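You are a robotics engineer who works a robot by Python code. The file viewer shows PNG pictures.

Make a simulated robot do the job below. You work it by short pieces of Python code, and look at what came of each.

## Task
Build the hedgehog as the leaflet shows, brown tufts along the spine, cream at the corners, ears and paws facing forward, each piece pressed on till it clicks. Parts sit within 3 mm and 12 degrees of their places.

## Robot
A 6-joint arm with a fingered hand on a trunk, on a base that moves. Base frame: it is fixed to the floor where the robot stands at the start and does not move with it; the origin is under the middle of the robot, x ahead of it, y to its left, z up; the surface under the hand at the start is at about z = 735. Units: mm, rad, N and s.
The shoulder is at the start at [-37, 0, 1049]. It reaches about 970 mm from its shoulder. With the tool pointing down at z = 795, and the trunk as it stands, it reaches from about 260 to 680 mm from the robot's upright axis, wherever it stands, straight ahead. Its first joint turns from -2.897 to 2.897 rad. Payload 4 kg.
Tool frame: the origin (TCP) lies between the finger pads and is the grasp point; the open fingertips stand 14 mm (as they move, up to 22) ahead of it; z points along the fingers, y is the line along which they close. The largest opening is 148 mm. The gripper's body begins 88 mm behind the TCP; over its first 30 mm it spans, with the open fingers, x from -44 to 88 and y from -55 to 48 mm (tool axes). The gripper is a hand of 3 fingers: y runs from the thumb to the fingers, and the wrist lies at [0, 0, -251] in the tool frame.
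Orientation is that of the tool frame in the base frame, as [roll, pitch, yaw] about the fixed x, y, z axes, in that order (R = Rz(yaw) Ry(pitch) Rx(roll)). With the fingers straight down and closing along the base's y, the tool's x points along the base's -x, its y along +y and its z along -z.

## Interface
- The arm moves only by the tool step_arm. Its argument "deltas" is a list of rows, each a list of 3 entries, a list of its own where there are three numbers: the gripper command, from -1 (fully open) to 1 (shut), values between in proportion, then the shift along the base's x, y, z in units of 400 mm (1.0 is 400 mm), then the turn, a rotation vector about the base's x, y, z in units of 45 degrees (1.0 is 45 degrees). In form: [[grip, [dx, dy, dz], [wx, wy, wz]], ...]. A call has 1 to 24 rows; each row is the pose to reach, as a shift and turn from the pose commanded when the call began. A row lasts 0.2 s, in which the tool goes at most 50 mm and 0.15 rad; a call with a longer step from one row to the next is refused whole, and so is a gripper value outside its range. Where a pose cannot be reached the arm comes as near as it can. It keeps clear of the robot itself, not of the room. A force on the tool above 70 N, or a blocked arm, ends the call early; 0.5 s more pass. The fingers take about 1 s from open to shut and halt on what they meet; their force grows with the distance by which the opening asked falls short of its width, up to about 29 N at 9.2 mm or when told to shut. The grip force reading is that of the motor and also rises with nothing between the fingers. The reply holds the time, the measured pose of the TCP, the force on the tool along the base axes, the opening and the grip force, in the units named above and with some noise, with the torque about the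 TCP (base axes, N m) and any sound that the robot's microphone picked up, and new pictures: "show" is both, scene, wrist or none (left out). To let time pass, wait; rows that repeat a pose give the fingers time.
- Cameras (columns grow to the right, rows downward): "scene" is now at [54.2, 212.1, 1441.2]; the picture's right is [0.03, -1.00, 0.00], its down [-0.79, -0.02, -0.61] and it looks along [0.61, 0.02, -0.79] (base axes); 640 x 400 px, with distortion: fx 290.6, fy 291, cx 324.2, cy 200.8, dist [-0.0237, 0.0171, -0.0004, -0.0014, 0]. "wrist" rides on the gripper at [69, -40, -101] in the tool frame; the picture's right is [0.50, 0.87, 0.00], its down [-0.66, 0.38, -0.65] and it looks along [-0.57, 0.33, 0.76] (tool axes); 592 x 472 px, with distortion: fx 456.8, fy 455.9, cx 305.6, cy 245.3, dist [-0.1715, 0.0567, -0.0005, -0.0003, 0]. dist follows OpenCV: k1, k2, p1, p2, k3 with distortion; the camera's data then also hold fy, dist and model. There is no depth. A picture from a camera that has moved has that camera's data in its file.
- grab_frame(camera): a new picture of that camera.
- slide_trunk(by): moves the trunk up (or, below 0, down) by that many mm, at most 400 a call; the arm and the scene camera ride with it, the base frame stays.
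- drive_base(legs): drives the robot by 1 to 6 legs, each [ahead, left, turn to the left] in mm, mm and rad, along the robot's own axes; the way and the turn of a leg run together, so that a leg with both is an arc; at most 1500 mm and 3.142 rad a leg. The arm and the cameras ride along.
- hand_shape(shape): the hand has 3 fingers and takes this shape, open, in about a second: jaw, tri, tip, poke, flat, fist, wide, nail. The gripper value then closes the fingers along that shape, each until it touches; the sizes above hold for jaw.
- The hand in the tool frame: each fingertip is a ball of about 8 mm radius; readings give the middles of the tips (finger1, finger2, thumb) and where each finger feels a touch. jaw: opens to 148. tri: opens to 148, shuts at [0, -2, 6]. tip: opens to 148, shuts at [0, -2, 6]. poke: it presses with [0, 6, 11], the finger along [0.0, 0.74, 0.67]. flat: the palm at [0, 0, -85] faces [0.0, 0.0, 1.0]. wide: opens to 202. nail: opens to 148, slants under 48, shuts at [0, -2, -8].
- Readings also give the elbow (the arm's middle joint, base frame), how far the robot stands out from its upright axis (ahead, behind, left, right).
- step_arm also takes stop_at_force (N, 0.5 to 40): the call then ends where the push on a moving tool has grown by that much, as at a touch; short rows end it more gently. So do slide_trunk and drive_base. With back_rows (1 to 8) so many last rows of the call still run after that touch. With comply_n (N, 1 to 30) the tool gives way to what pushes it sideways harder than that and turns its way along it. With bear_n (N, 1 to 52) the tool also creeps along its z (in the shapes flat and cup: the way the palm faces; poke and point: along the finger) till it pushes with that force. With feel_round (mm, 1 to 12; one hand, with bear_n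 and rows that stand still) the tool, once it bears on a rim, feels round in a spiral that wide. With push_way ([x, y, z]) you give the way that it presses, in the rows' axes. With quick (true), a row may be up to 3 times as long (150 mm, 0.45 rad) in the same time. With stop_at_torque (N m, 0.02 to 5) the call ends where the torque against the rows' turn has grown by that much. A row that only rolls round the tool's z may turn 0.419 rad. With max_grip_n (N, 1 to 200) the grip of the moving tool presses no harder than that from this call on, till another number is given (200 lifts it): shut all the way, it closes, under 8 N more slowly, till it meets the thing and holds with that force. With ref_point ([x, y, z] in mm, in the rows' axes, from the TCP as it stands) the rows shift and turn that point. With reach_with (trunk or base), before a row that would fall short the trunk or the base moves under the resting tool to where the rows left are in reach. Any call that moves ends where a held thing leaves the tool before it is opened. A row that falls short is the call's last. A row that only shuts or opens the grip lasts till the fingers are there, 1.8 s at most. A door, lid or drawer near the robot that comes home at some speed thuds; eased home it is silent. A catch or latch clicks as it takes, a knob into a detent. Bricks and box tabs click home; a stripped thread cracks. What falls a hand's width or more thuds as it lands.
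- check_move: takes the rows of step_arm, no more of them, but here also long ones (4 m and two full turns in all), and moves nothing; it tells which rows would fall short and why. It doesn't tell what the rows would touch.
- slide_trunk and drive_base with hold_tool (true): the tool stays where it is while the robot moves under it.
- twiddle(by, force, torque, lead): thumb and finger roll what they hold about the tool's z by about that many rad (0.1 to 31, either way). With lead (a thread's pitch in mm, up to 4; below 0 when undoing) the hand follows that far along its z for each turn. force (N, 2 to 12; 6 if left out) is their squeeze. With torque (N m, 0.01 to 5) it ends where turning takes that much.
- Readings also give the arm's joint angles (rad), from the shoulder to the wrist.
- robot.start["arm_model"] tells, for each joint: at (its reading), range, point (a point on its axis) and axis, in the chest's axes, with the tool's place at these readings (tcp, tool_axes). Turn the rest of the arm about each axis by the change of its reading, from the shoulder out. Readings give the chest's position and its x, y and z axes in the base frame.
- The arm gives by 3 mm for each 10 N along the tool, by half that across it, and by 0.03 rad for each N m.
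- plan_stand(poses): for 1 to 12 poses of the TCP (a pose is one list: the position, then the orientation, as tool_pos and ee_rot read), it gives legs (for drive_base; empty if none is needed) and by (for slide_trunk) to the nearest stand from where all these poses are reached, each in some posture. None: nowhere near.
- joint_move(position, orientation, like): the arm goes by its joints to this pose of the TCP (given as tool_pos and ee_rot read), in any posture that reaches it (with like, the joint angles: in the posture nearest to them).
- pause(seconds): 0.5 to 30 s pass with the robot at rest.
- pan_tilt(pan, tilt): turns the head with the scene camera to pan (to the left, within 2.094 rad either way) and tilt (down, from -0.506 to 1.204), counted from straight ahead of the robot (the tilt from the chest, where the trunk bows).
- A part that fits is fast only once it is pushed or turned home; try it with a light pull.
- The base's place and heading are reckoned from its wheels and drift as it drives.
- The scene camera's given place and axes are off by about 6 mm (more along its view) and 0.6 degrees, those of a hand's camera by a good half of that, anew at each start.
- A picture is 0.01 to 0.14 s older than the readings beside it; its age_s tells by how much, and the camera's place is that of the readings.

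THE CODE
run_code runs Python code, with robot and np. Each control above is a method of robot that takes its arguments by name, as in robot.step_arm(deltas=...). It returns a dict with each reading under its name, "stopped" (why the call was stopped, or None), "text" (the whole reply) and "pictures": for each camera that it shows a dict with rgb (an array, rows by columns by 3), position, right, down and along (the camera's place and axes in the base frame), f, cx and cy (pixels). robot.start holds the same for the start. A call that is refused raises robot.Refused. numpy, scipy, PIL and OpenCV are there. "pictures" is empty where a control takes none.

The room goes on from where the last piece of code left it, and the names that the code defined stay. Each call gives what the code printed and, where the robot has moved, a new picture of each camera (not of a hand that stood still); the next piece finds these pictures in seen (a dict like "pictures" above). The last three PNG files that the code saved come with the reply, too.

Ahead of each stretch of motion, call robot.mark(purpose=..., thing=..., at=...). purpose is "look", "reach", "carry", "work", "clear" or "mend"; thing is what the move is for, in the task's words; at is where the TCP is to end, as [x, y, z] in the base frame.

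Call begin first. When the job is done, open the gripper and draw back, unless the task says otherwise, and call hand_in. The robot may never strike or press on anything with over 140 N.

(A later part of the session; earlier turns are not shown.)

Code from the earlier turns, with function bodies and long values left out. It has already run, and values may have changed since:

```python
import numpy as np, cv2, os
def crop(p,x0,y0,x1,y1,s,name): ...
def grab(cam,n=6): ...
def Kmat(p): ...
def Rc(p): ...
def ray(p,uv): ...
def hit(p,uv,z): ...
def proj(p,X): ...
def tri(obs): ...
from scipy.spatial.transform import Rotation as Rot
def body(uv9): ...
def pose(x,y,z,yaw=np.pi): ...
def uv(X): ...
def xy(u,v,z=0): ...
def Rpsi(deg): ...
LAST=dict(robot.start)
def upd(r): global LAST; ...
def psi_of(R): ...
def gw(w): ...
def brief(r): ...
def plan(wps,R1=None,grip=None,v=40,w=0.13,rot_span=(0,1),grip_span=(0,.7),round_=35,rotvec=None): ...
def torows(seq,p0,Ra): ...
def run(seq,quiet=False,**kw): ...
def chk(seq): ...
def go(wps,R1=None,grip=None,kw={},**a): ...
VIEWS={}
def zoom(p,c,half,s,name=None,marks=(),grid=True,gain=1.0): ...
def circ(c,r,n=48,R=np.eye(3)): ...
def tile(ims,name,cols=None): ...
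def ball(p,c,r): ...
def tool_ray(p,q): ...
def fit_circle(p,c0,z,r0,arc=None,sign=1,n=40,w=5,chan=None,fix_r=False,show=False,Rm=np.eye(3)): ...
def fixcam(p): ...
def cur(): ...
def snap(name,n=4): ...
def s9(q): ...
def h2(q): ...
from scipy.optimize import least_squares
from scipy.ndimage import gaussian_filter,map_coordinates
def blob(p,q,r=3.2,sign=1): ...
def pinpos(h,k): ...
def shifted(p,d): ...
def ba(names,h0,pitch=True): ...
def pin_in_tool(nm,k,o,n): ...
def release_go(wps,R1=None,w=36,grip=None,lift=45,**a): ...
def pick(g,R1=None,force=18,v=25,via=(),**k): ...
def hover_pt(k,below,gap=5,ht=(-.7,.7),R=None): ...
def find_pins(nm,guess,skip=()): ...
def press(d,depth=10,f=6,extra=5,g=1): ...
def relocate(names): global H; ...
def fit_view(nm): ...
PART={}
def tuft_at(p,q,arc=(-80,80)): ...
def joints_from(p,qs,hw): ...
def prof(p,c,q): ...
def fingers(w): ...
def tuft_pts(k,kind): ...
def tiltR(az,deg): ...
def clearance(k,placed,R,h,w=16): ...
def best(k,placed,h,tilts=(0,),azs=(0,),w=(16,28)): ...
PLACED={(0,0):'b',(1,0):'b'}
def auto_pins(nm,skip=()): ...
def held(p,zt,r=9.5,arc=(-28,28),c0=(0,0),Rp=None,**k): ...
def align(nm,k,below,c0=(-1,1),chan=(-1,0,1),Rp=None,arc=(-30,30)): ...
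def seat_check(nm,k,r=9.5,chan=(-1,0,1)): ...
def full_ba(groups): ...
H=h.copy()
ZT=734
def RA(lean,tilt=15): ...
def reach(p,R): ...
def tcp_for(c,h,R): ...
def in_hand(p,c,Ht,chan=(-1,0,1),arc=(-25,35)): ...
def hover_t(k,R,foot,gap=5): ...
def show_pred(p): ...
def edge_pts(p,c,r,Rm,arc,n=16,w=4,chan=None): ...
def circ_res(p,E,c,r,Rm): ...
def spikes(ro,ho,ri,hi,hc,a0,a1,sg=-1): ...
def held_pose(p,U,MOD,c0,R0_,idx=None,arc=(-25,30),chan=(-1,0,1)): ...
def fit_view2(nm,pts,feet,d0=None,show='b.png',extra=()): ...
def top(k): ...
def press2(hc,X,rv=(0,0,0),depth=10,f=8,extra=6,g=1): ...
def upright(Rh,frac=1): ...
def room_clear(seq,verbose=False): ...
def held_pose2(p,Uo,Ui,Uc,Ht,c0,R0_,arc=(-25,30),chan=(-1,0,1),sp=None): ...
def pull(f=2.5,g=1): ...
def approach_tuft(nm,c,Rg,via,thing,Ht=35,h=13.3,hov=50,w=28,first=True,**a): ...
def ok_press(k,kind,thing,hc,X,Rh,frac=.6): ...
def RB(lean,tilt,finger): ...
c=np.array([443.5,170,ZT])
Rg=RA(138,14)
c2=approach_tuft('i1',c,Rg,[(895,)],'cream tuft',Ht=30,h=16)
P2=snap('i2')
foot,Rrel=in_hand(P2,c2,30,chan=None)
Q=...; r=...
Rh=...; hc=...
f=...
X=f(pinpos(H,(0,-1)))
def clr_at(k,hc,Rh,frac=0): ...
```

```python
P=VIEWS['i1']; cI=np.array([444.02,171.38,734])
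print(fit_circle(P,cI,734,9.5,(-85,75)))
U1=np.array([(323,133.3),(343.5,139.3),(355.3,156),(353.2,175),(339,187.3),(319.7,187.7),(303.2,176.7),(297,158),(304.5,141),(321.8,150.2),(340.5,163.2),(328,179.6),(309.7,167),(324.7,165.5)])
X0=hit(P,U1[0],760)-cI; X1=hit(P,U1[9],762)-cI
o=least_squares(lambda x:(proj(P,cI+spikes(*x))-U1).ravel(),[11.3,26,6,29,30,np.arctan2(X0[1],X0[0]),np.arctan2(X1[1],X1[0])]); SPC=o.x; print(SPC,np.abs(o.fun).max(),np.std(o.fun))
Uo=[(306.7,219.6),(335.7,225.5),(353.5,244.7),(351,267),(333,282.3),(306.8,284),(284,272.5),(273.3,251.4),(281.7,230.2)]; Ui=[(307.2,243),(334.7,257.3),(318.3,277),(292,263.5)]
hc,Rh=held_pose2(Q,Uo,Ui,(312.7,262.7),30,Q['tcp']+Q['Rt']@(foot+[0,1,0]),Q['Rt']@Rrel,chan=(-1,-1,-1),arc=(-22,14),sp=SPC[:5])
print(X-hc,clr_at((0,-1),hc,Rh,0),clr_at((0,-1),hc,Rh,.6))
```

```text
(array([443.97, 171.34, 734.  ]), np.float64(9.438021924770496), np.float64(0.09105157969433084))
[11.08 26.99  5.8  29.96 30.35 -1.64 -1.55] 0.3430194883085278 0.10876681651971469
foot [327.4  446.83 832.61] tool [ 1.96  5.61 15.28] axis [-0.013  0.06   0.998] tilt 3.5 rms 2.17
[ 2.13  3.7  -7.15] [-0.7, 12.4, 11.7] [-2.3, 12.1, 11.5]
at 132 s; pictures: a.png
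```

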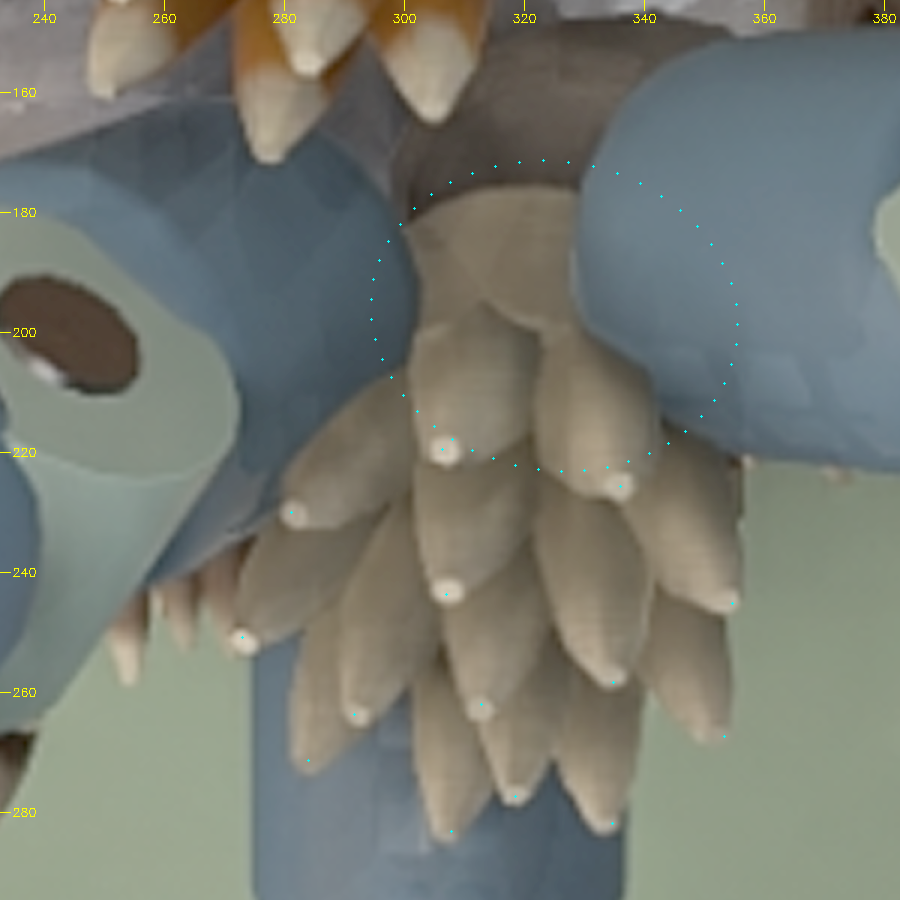

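```python
def vedge(p,pts,w=2):
    im=gaussian_filter(p['rgb'].astype(float),(.6,.6,0)); out=[]
    for x,y in pts:
        s=np.arange(-w,w+.01,.1); V=np.stack([map_coordinates(im[...,k],[y+s,x+0*s],order=3) for k in range(3)],-1); g=np.linalg.norm(np.gradient(V,axis=0),axis=1); out.append((x,y+s[g.argmax()]))
    return np.array(out)
def held_pose3(p,Uo,Ui,Uc,E,sp,c0,R0_):
    ro,ho,ri,hi,hc_=sp; Uo=np.array(Uo,float); Ui=np.array(Ui,float).reshape(-1,2); E=vedge(p,E); Dn=(np.array([ray(p,e) for e in E]),)
    Rf=lambda x:Rot.from_rotvec([x[3],x[4],0]).as_matrix()@R0_
    o=least_squares(lambda x:np.r_[proj(p,c0+x[:3]+Rf(x)@[0,0,hc_])[0]-Uc,circ_res(p,Dn,c0+x[:3],9.5,Rf(x))/.2,x[:3]/2,x[3:]/.15],np.zeros(5),x_scale=[1,1,1,.03,.03]); c=c0+o.x[:3]; Rm=Rf(o.x)
    def ang(U,h):
        out=[]
        for u in U:
            d=ray(p,u); n=Rm[:,2]; t=((c+n*h-p['position'])@n)/(d@n); L=Rm.T@(p['position']+t*d-c); out.append(np.arctan2(L[1],L[0]))
        return np.array(out)
    def idx(a,n):
        if not len(a): return 0,a
        a0=np.angle(np.exp(1j*a*n).sum())/n; return a0,np.round((a-a0)/(2*np.pi/n))*2*np.pi/n
    a0,to=idx(ang(Uo,ho),9); a1,ti=idx(ang(Ui,hi),4); U=np.vstack([Uo,Ui,[Uc]])
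    def model(x): return np.vstack([np.c_[ro*np.cos(to+a0+x[5]),ro*np.sin(to+a0+x[5]),ho+0*to],np.c_[ri*np.cos(ti+a1+x[6]),ri*np.sin(ti+a1+x[6]),hi+0*ti],[[0,0,hc_]]])
    def res(x):
        Rn=Rot.from_rotvec([x[3],x[4],0]).as_matrix()@Rm
        return np.r_[((proj(p,c+x[:3]+model(x)@Rn.T)-U)/.5).ravel(),circ_res(p,Dn,c+x[:3],9.5,Rn)/.12]
    o=least_squares(res,np.zeros(7),x_scale=[1,1,1,.03,.03,.03,.03],loss='soft_l1'); c=c+o.x[:3]; Rm=Rot.from_rotvec([o.x[3],o.x[4],0]).as_matrix()@Rm
    print('foot',c,'tool',p['Rt'].T@(c-p['tcp']),'axis',np.array2string(Rm[:,2],precision=3),'tilt %.1f'%np.degrees(np.arccos(Rm[2,2])),'rms %.2f'%np.std(o.fun))
    zoom(p,(308,220),75,6,'a.png',gain=1.7,marks=[proj(p,circ(c,9.5,R=Rm)),proj(p,c+model(o.x)@Rm.T)])
    return c,Rm
hc,Rh=held_pose3(Q,Uo,Ui,(312.7,262.7),[(303,180.3),(306,178.6),(310,177),(314,176),(318,175.5),(322,175.3),(326,175.6)],SPC[:5],Q['tcp']+Q['Rt']@foot,Q['Rt']@Rrel)
print(X-hc,clr_at((0,-1),hc,Rh,0),clr_at((0,-1),hc,Rh,.6))
```

```text
foot [328.95 449.5  830.54] tool [-1.13  6.23 17.26] axis [-0.052  0.02   0.998] tilt 3.2 rms 0.58
[ 0.58  1.03 -5.08] [0.0, 11.1, 12.3] [-1.8, 10.7, 11.9]
at 132 s; pictures: a.png
```

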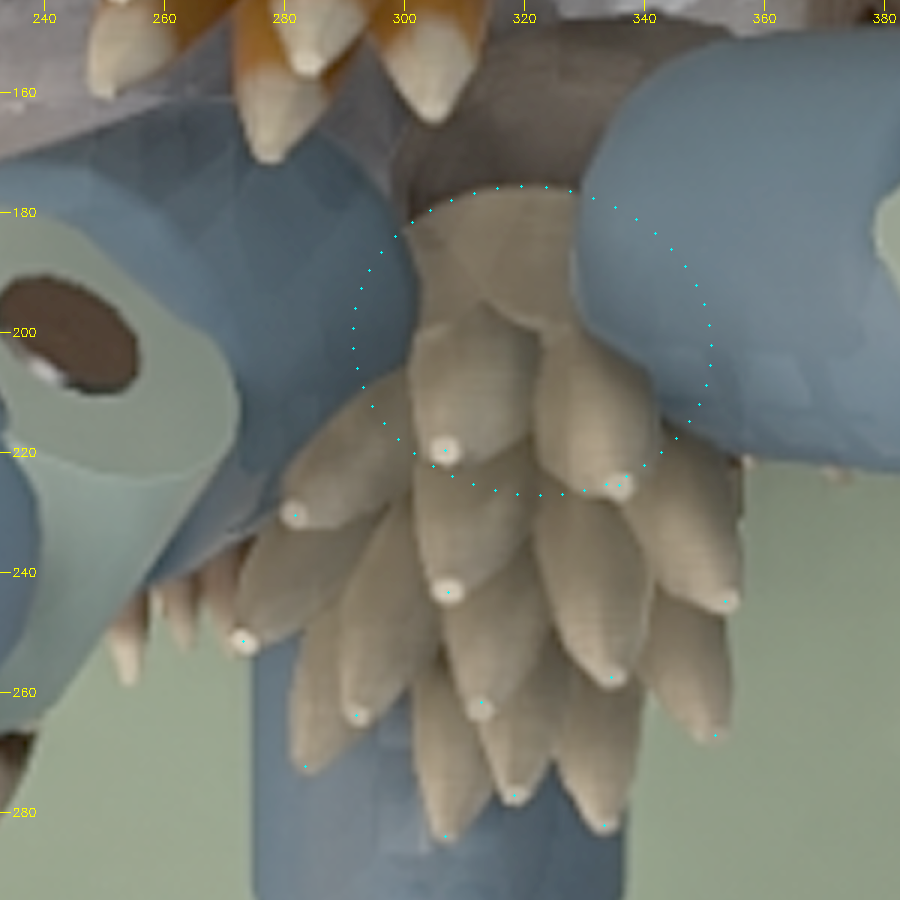

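```python
r=ok_press((0,-1),'c','cream tuft',hc,X,Rh,0)
Q2=snap('i4')
```

```text
134.5 | [330.6, 446.7, 834.4] | wrist_for [-4.5, -1.1, 0.1] | moment [-0.12, -0.15, -0.03] | gripper_w 14.3 | finger_fo 18.3 | fingertip [[14.6, 8.2, 5.6], [-12.8, 8.1, 5.2], [-0.8, -10.4, 4.6]] | joint ang [-0.522, 0.25, 0.0, 2.292, -0.607, 0.483, -1.243] | psi 55.0 z [ 0.146 -0.107 -0.983]
   >> stopped in row 10: the force on the tool changed by as much as was asked; the commanded pose now lies on the row's line, as far along as the tool got ['touch: [[9.9, 7.3, 4.4], [-7.5, 7.3, 4.7], [-0.9, -6.5, 4.1]]', "joints allow a turn about the tool's z of: [4.189, -1.745]", 'heard: snap', 'stops so far: 1', "stopped in row 10: the force on the tool changed by as much as was asked; the commanded pose now lies on the row's line, as far along as the tool got"]
foot minus pin top [-0.77 -1.25 -9.17]
pull: stopped in row 3: the force on the tool changed by as much a rose 0.1 [-0.2, 0.1, -0.8] []
at 136 s; pictures: scene, wrist
```

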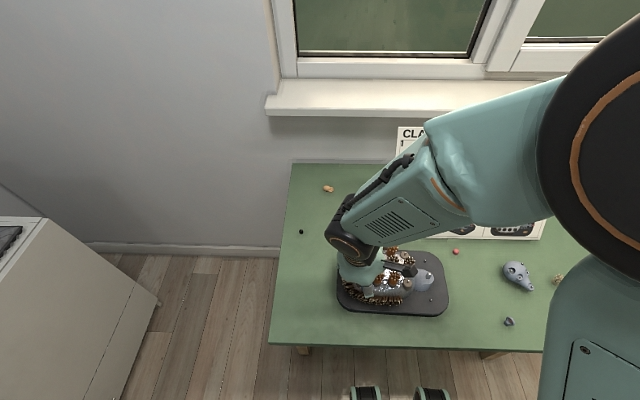

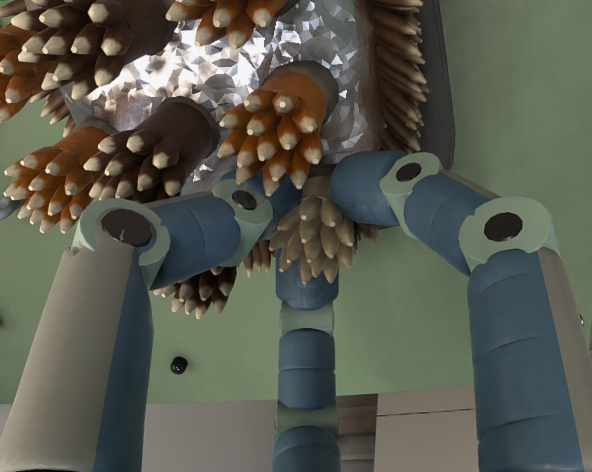

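```python
c=PART['cr2']+[2,1.5,0]; Rg=RA(80,14); c2=approach_tuft('j1',c,Rg,[(410,230,900),(885,)],'cream tuft',Ht=30,h=16)
```

```text
{}
140.0 | [480.5, -23.3, 807.4] | wrist_for [-0.5, 0.6, -0.6] | moment [0.03, 0.02, 0.01] | gripper_w 34.6 | finger_fo 0.1 | fingertip [[22.8, 13.4, 5.2], [-22.2, 13.3, 6.1], [0.0, -26.2, 6.4]] | joint ang [0.632, 0.56, 0.0, 1.81, -0.223, 0.585, -1.602] | psi -10.1 z [-0.039 -0.228 -0.973]
   >> None ["joints allow a turn about the tool's z of: [4.538, -1.396]", 'stops so far: 1']
[479.14 -26.76 734.  ] [479.07 -28.18 734.  ] 0.15041437676064634
at 140 s; pictures: scene, wrist, a.png
```

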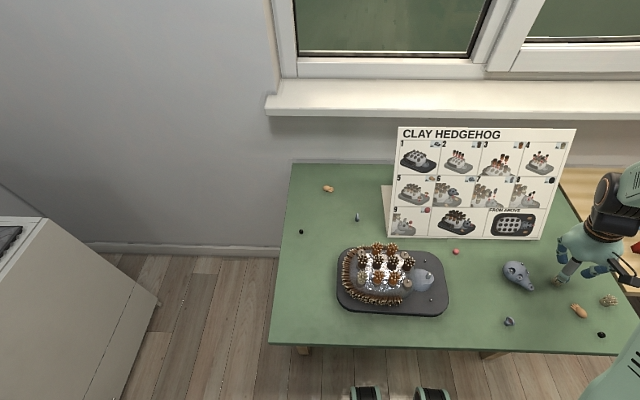

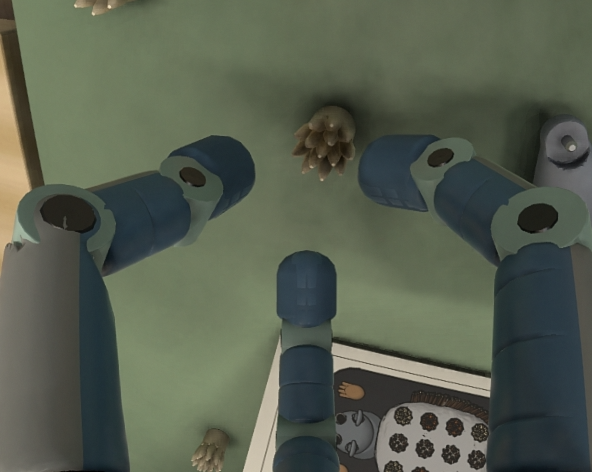

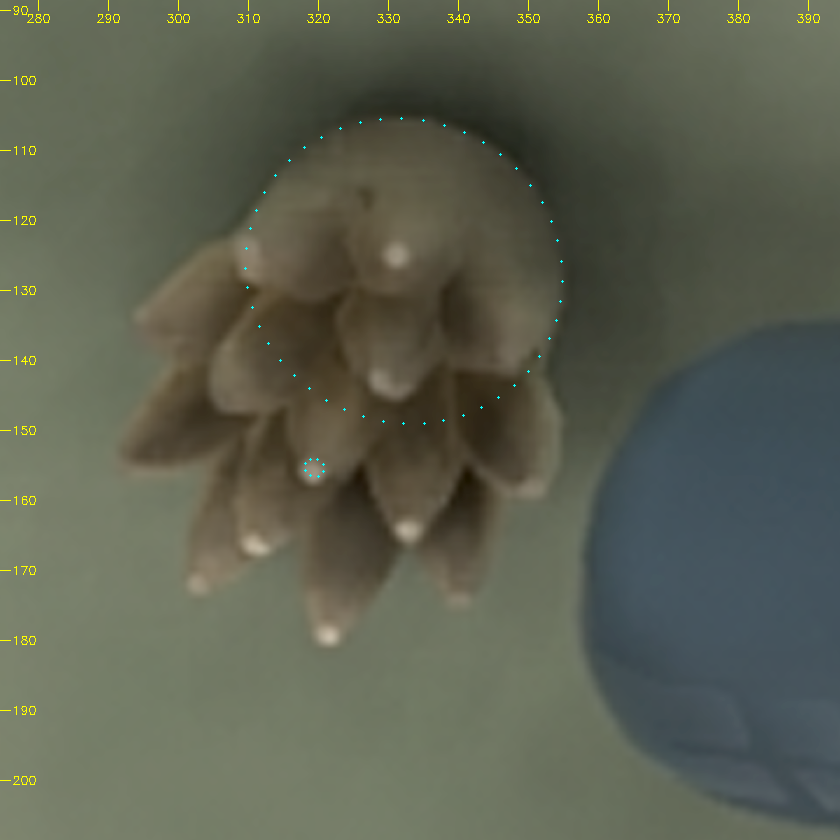

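```python
r=pick(tcp_for(c2,15.5,Rg),Rg)
P2=snap('j2'); foot,Rrel=in_hand(P2,c2,30,chan=None); foot=np.array([-.8,5.3,foot[2]-.5])
if r['gripper_width']>11.5 and len(r.get('touch',[]))==3 and 'leant' not in r['text']:
    Rp=RA(56,10); t=hover_t((0,1),Rp,foot,6)+[.3,-2,0]; p0,_=cur()
    seq=plan([[p0[0],p0[1],850],[410,230,903],[t[0],t[1],903],t],Rp,None,v=45,round_=40,rot_span=(.3,.85))
    assert room_clear(seq)>20; chk(seq)
    robot.mark(purpose='carry',thing='cream tuft',at=list(t-[0,0,15]))
    r=run(seq)
    Q=snap('j3'); show_pred(Q); zoom(Q,(308,220),75,7,'a.png',gain=1.7)
```

```text
142.7 | [480.8, -26.6, 753.2] | wrist_for [-0.1, 0.5, -0.1] | moment [0.0, -0.05, 0.06] | gripper_w 15.0 | finger_fo 18.3 | fingertip [[15.1, 8.9, 5.8], [-11.1, 5.3, 5.4], [0.0, -12.5, 4.2]] | joint ang [0.623, 0.675, 0.0, 1.792, -0.288, 0.492, -1.532] | psi -9.8 z [-0.044 -0.24  -0.97 ]
   >> None ['mean force: [0.13, -0.03, 0.64]', 'touch: [[11.1, 6.8, 5.6], [-6.7, 4.7, 4.2], [1.4, -7.4, 3.9]]', "joints allow a turn about the tool's z of: [4.538, -1.396]", 'stops so far: 1']
foot [479.9 -27.1 734. ] was [479.07 -28.18 734.  ] e 0.1 tip px [298.28 247.15] in tool [ 0.58  4.63 17.82]
{'fingers-leaf': 78}
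17 rows; every row is in reach
146.6 | [395.4, 461.8, 848.1] | wrist_for [0.1, 1.1, -1.0] | moment [0.01, -0.02, 0.0] | gripper_w 13.5 | finger_fo 17.5 | fingertip [[15.9, 8.6, 5.8], [-10.3, 8.1, 5.2], [-0.6, -11.9, 4.9]] | joint ang [-0.382, 0.407, 0.0, 1.897, -0.173, 0.846, -0.239] | psi -34.1 z [-0.101 -0.146 -0.984]
   >> None ['touch: [[11.7, 6.1, 4.8], [-5.7, 5.3, 4.1], [1.6, -7.8, 5.1]]', "joints allow a turn about the tool's z of: [3.142, -2.793]", 'stops so far: 1']
at 147 s; pictures: scene, wrist, b.png, a.png
```

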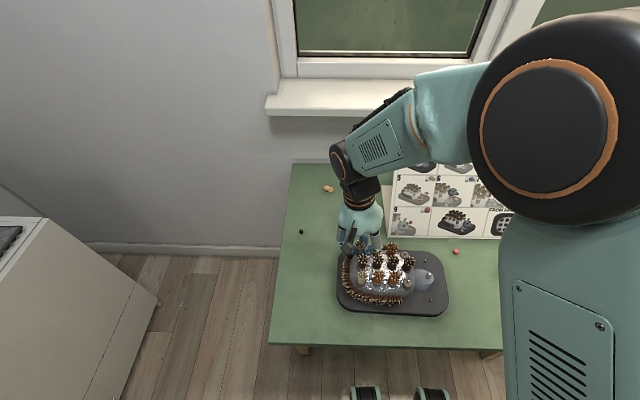

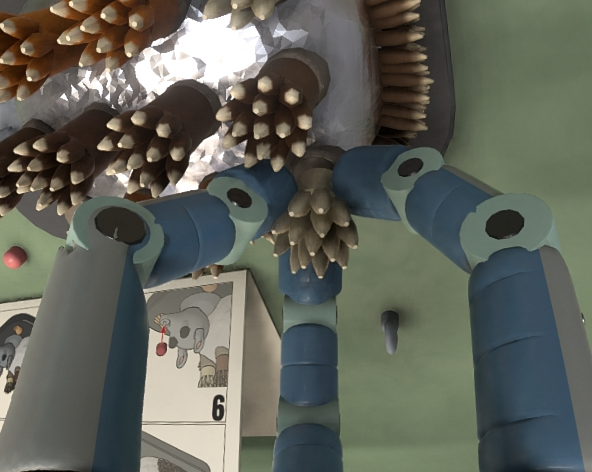

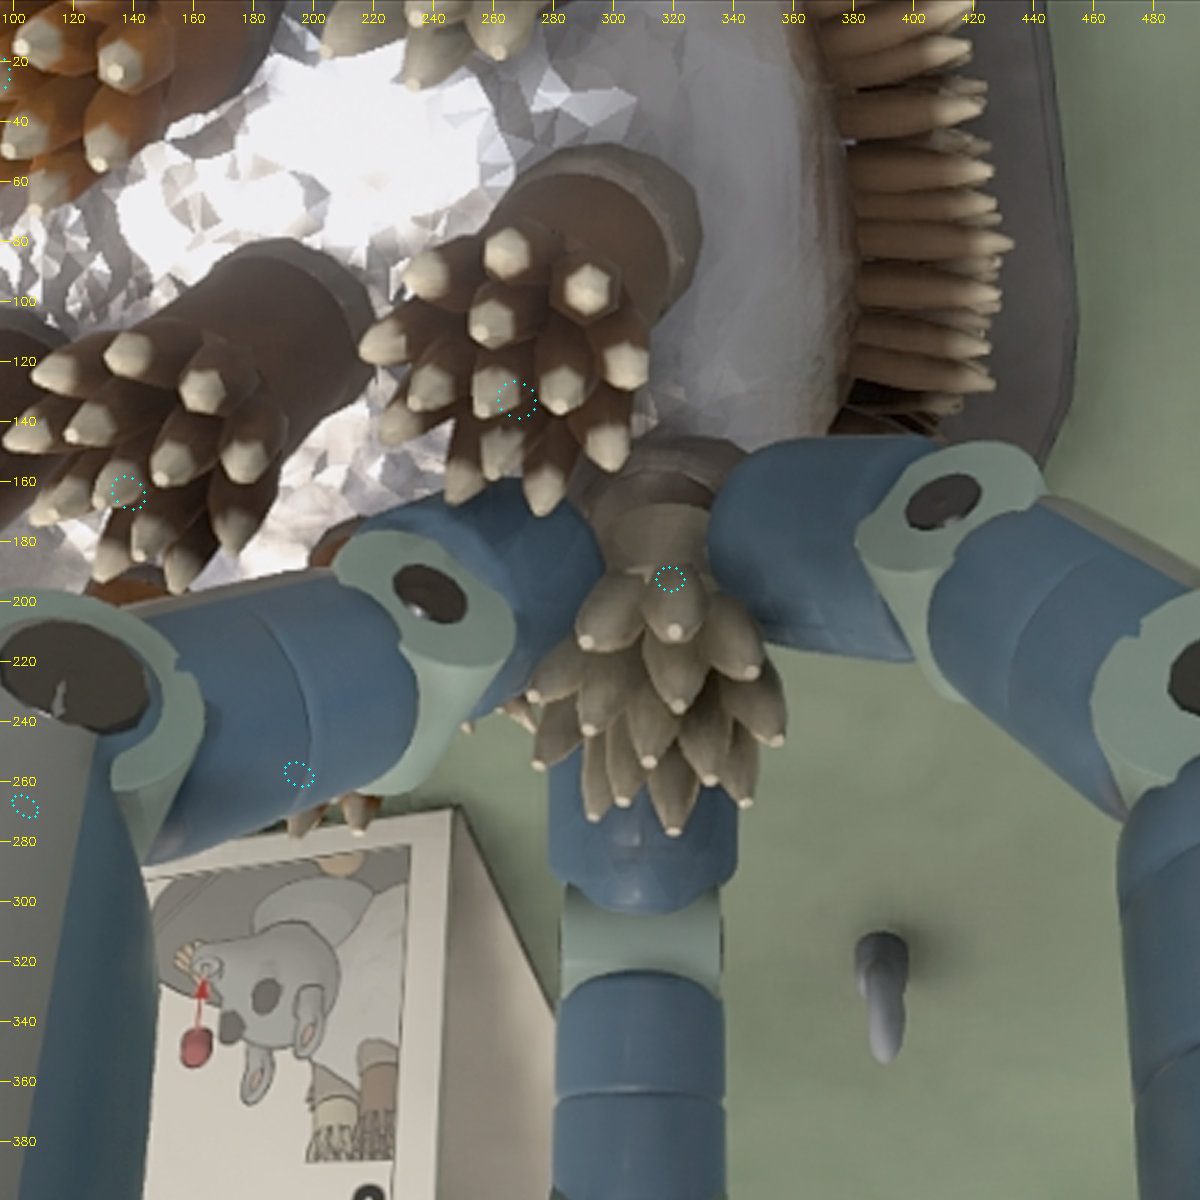

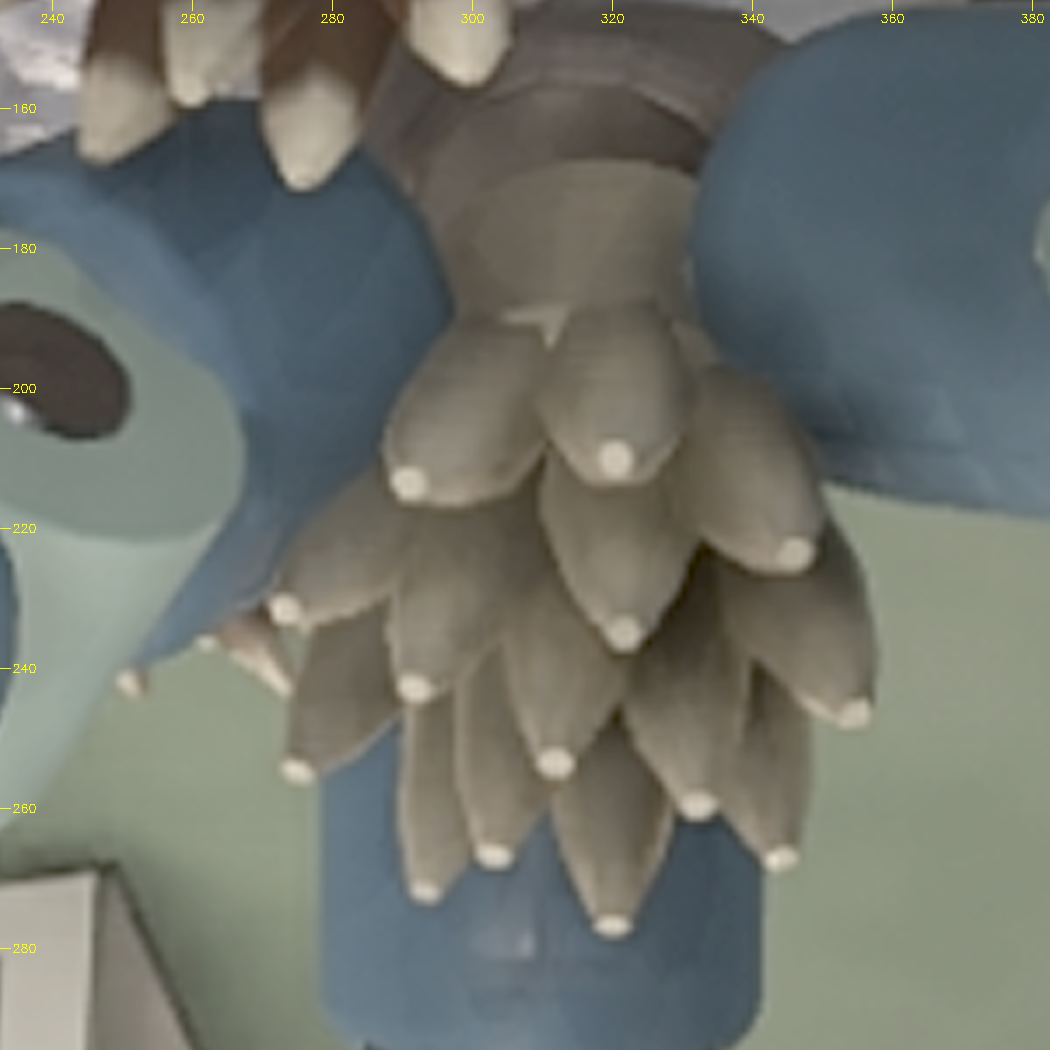

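```python
hc,Rh=held_pose3(Q,[(291,213.5),(320.5,210),(346.2,223.5),(354.7,246.4),(344,267.2),(320,276.7),(293.4,271.8),(275,254.5),(273.2,231.4)],[(291.7,242.8),(321.7,235),(332.2,259.4),(303.2,266.7)],(311.8,253.4),[(305,170.3),(309,168.7),(313,167.8),(317,167.4),(321,167.4),(325,168),(329,169)],SPC[:5],Q['tcp']+Q['Rt']@foot,Q['Rt']@Rrel)
f=fit_view2('j3',[(top((0,0)),(256.5,136)),(top((1,0)),(129.3,165.5))],[((0,0),(-55,55)),((1,0),(-50,50))])
X=f(pinpos(H,(0,1))); print(X,X-hc,clr_at((0,1),hc,Rh,0),clr_at((0,1),hc,Rh,.5))
```

```text
foot [395.02 463.08 830.63] tool [ 0.97  4.39 17.57] axis [0.011 0.063 0.998] tilt 3.7 rms 0.45
view off [-0.62  2.72 -0.14] [-0.12  0.04 -0.02] pt res [[0.1, -0.3], [-0.0, 0.8]] rms 0.89
[398.14 459.36 824.95] [ 3.12 -3.72 -5.68] [0.9, 13.2, 14.3] [-0.6, 12.9, 13.9]
at 147 s; pictures: a.png, b.png
```

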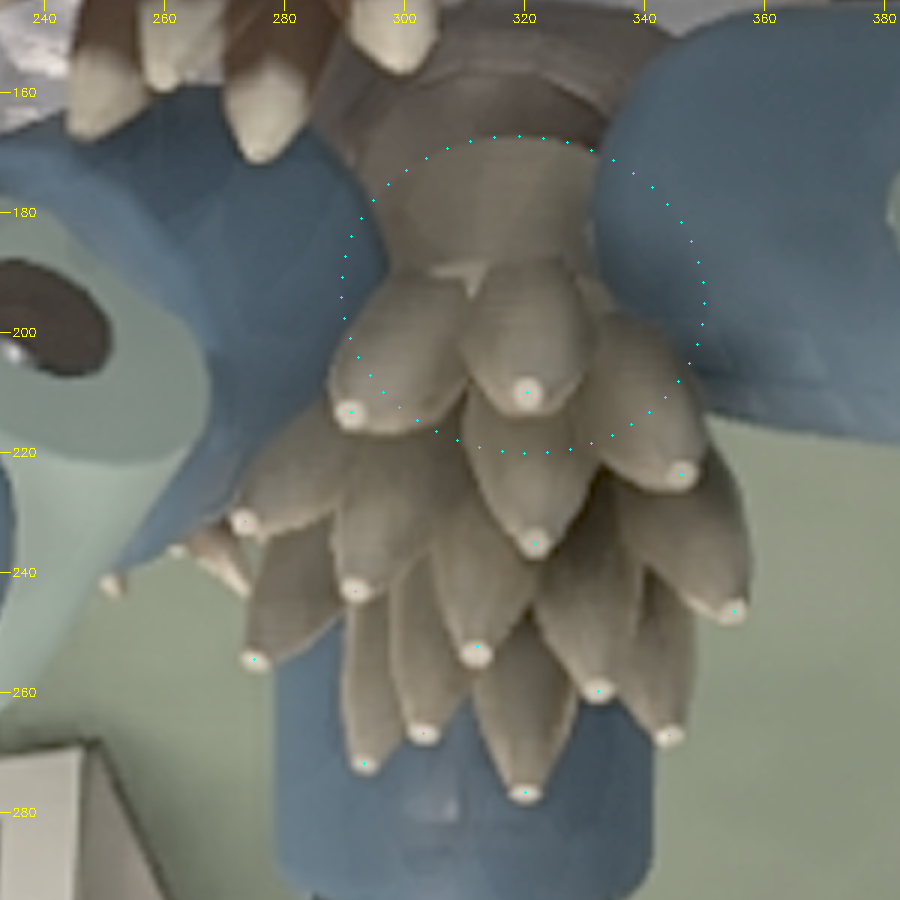

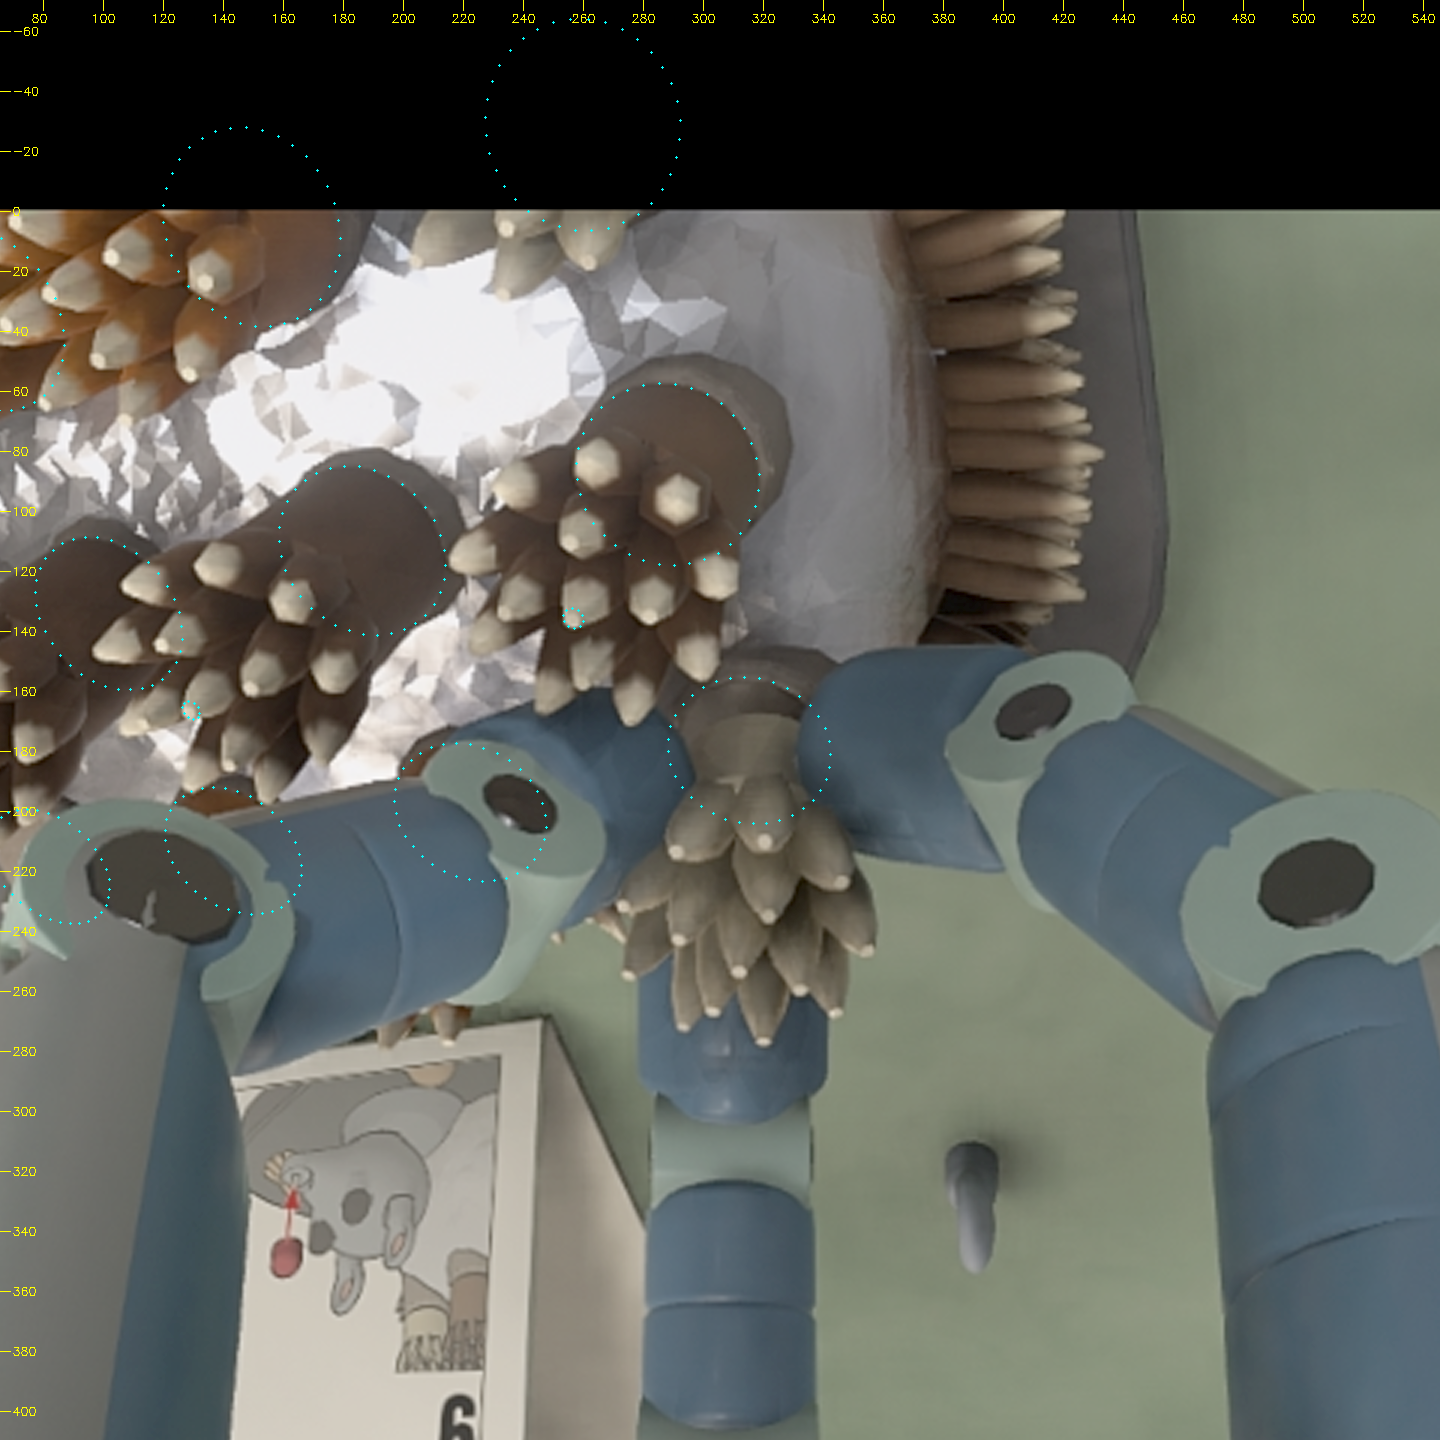

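```python
r=ok_press((0,1),'c','cream tuft',hc,X,Rh,.25)
Q2=snap('j4')
```

```text
148.4 | [398.3, 455.6, 845.4] | wrist_for [0.3, -0.7, 2.6] | moment [0.03, -0.02, 0.04] | gripper_w 13.9 | finger_fo 18.5 | fingertip [[13.9, 8.7, 5.0], [-12.4, 6.0, 5.1], [-0.6, -11.9, 4.9]] | joint ang [-0.363, 0.403, 0.0, 1.911, -0.168, 0.82, -0.26] | psi -34.1 z [-0.095 -0.133 -0.986]
   >> stopped in row 7: the force on the tool changed by as much as was asked; the commanded pose now lies on the row's line, as far along as the tool got ['touch: [[10.4, 6.6, 4.7], [-7.3, 5.3, 4.8], [0.8, -6.7, 3.7]]', "joints allow a turn about the tool's z of: [3.142, -2.618]", 'stops so far: 1', "stopped in row 7: the force on the tool changed by as much as was asked; the commanded pose now lies on the row's line, as far along as the tool got"]
foot minus pin top [ 0.11 -1.97  2.4 ]
at 148 s; pictures: scene, wrist
```

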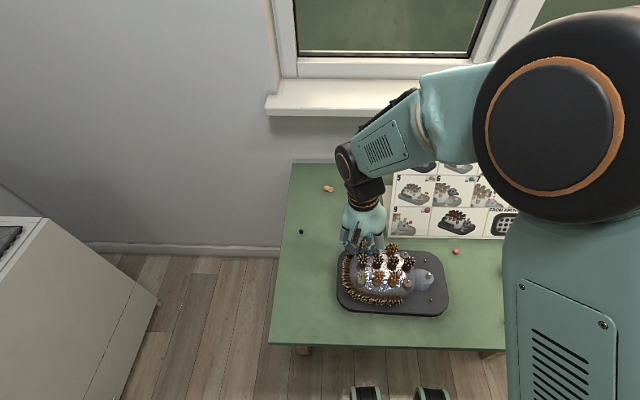

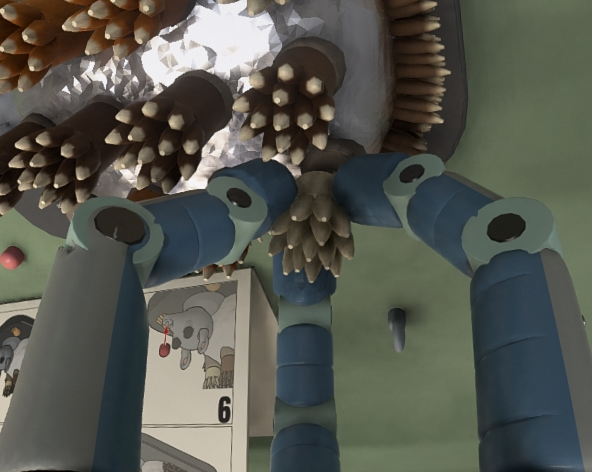

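```python
Q=VIEWS['j4']; show_pred(Q); zoom(Q,(308,220),75,7,'a.png',gain=1.7)
```

```text
at 148 s; pictures: b.png, a.png
```

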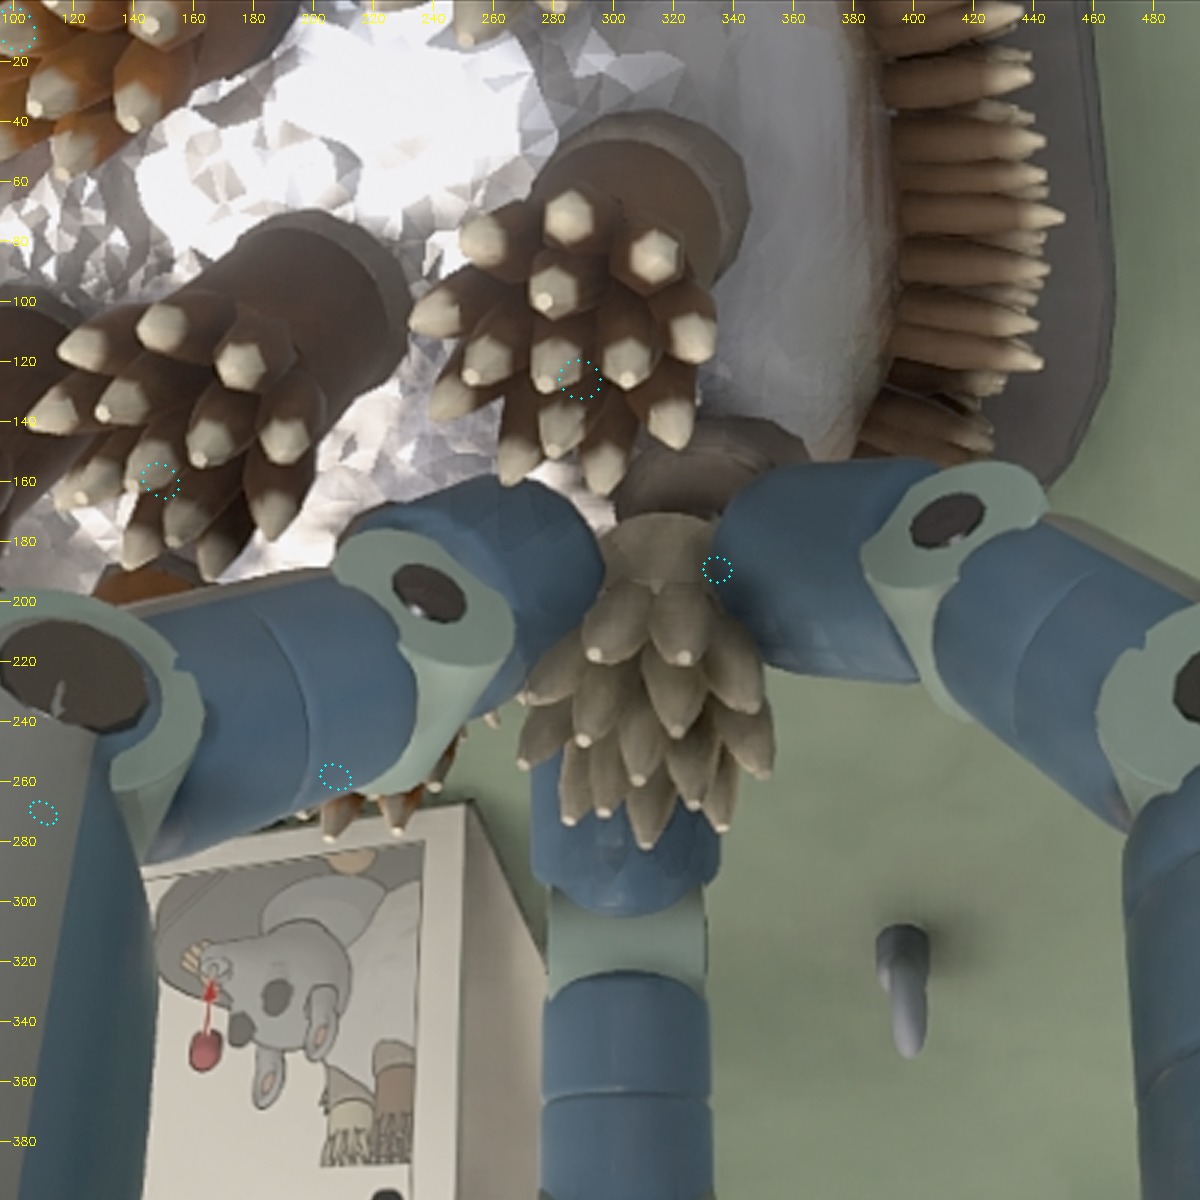

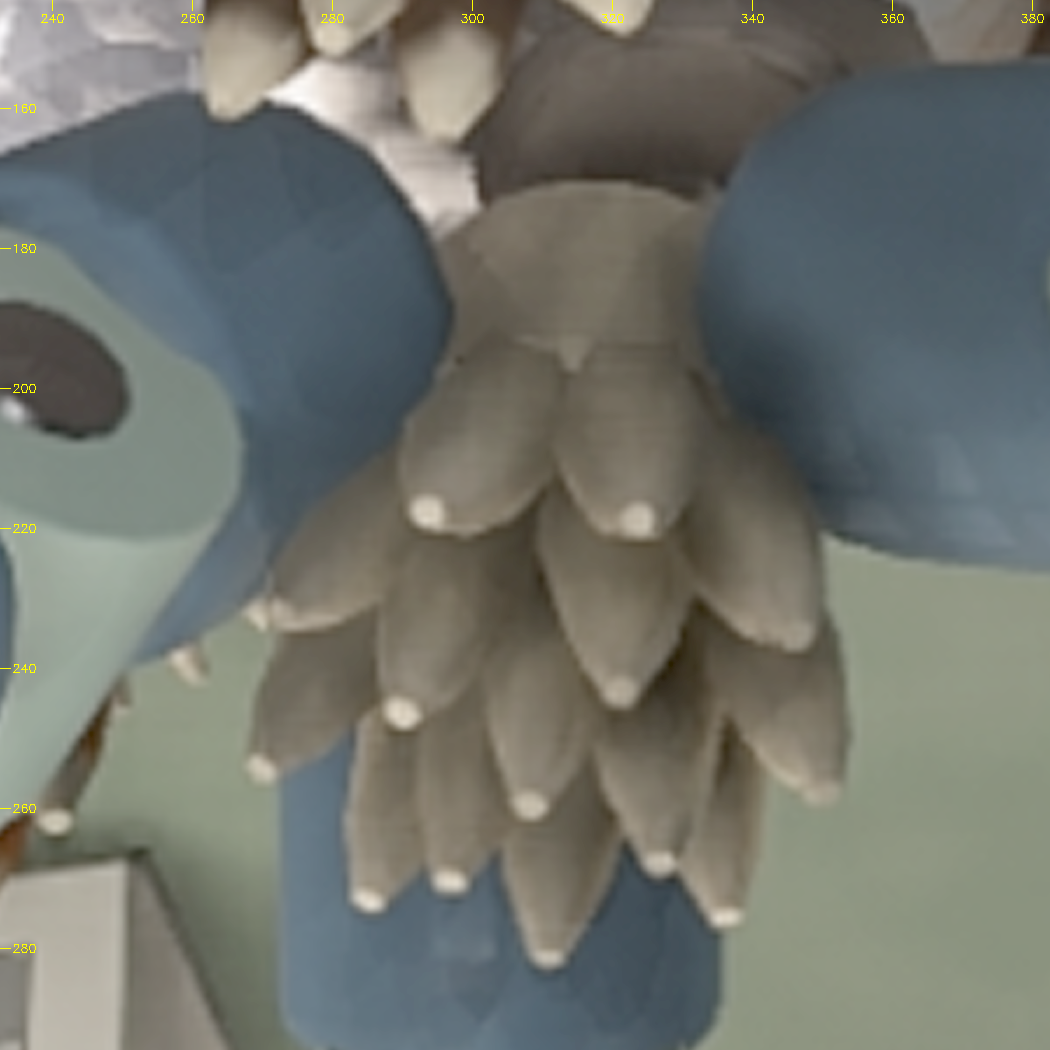

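```python
hc,Rh=held_pose3(Q,[(293.6,217.6),(323.7,219),(346.5,235.5),(349.7,258),(336.3,275.5),(311,281.4),(285.3,273),(270,254.3),(272.3,232.3)],[(290,246.3),(321.3,243.4),(326.8,267.6),(296.8,270.4)],(308.3,259.4),[(303,173.8),(307,172),(311,170.8),(315,170.3),(319,170.2),(323,170.5),(327,171.4)],SPC[:5],Q['tcp']+Q['Rt']@foot,Q['Rt']@Rrel)
f=fit_view2('j4',[(top((0,0)),(277,127.5)),(top((1,0)),(139.7,162))],[((0,0),(-55,55)),((1,0),(-50,50))])
X=f(pinpos(H,(0,1))); print(X,X-hc)
```

```text
foot [398.99 457.17 827.22] tool [ 0.38  4.41 16.94] axis [0.038 0.028 0.999] tilt 2.7 rms 0.56
view off [-0.15  2.39 -0.11] [-0.12 -0.23 -0.27] pt res [[0.2, 0.0], [-0.1, -0.3]] rms 0.69
[397.55 459.68 824.94] [-1.44  2.51 -2.28]
at 148 s; pictures: a.png, b.png
```

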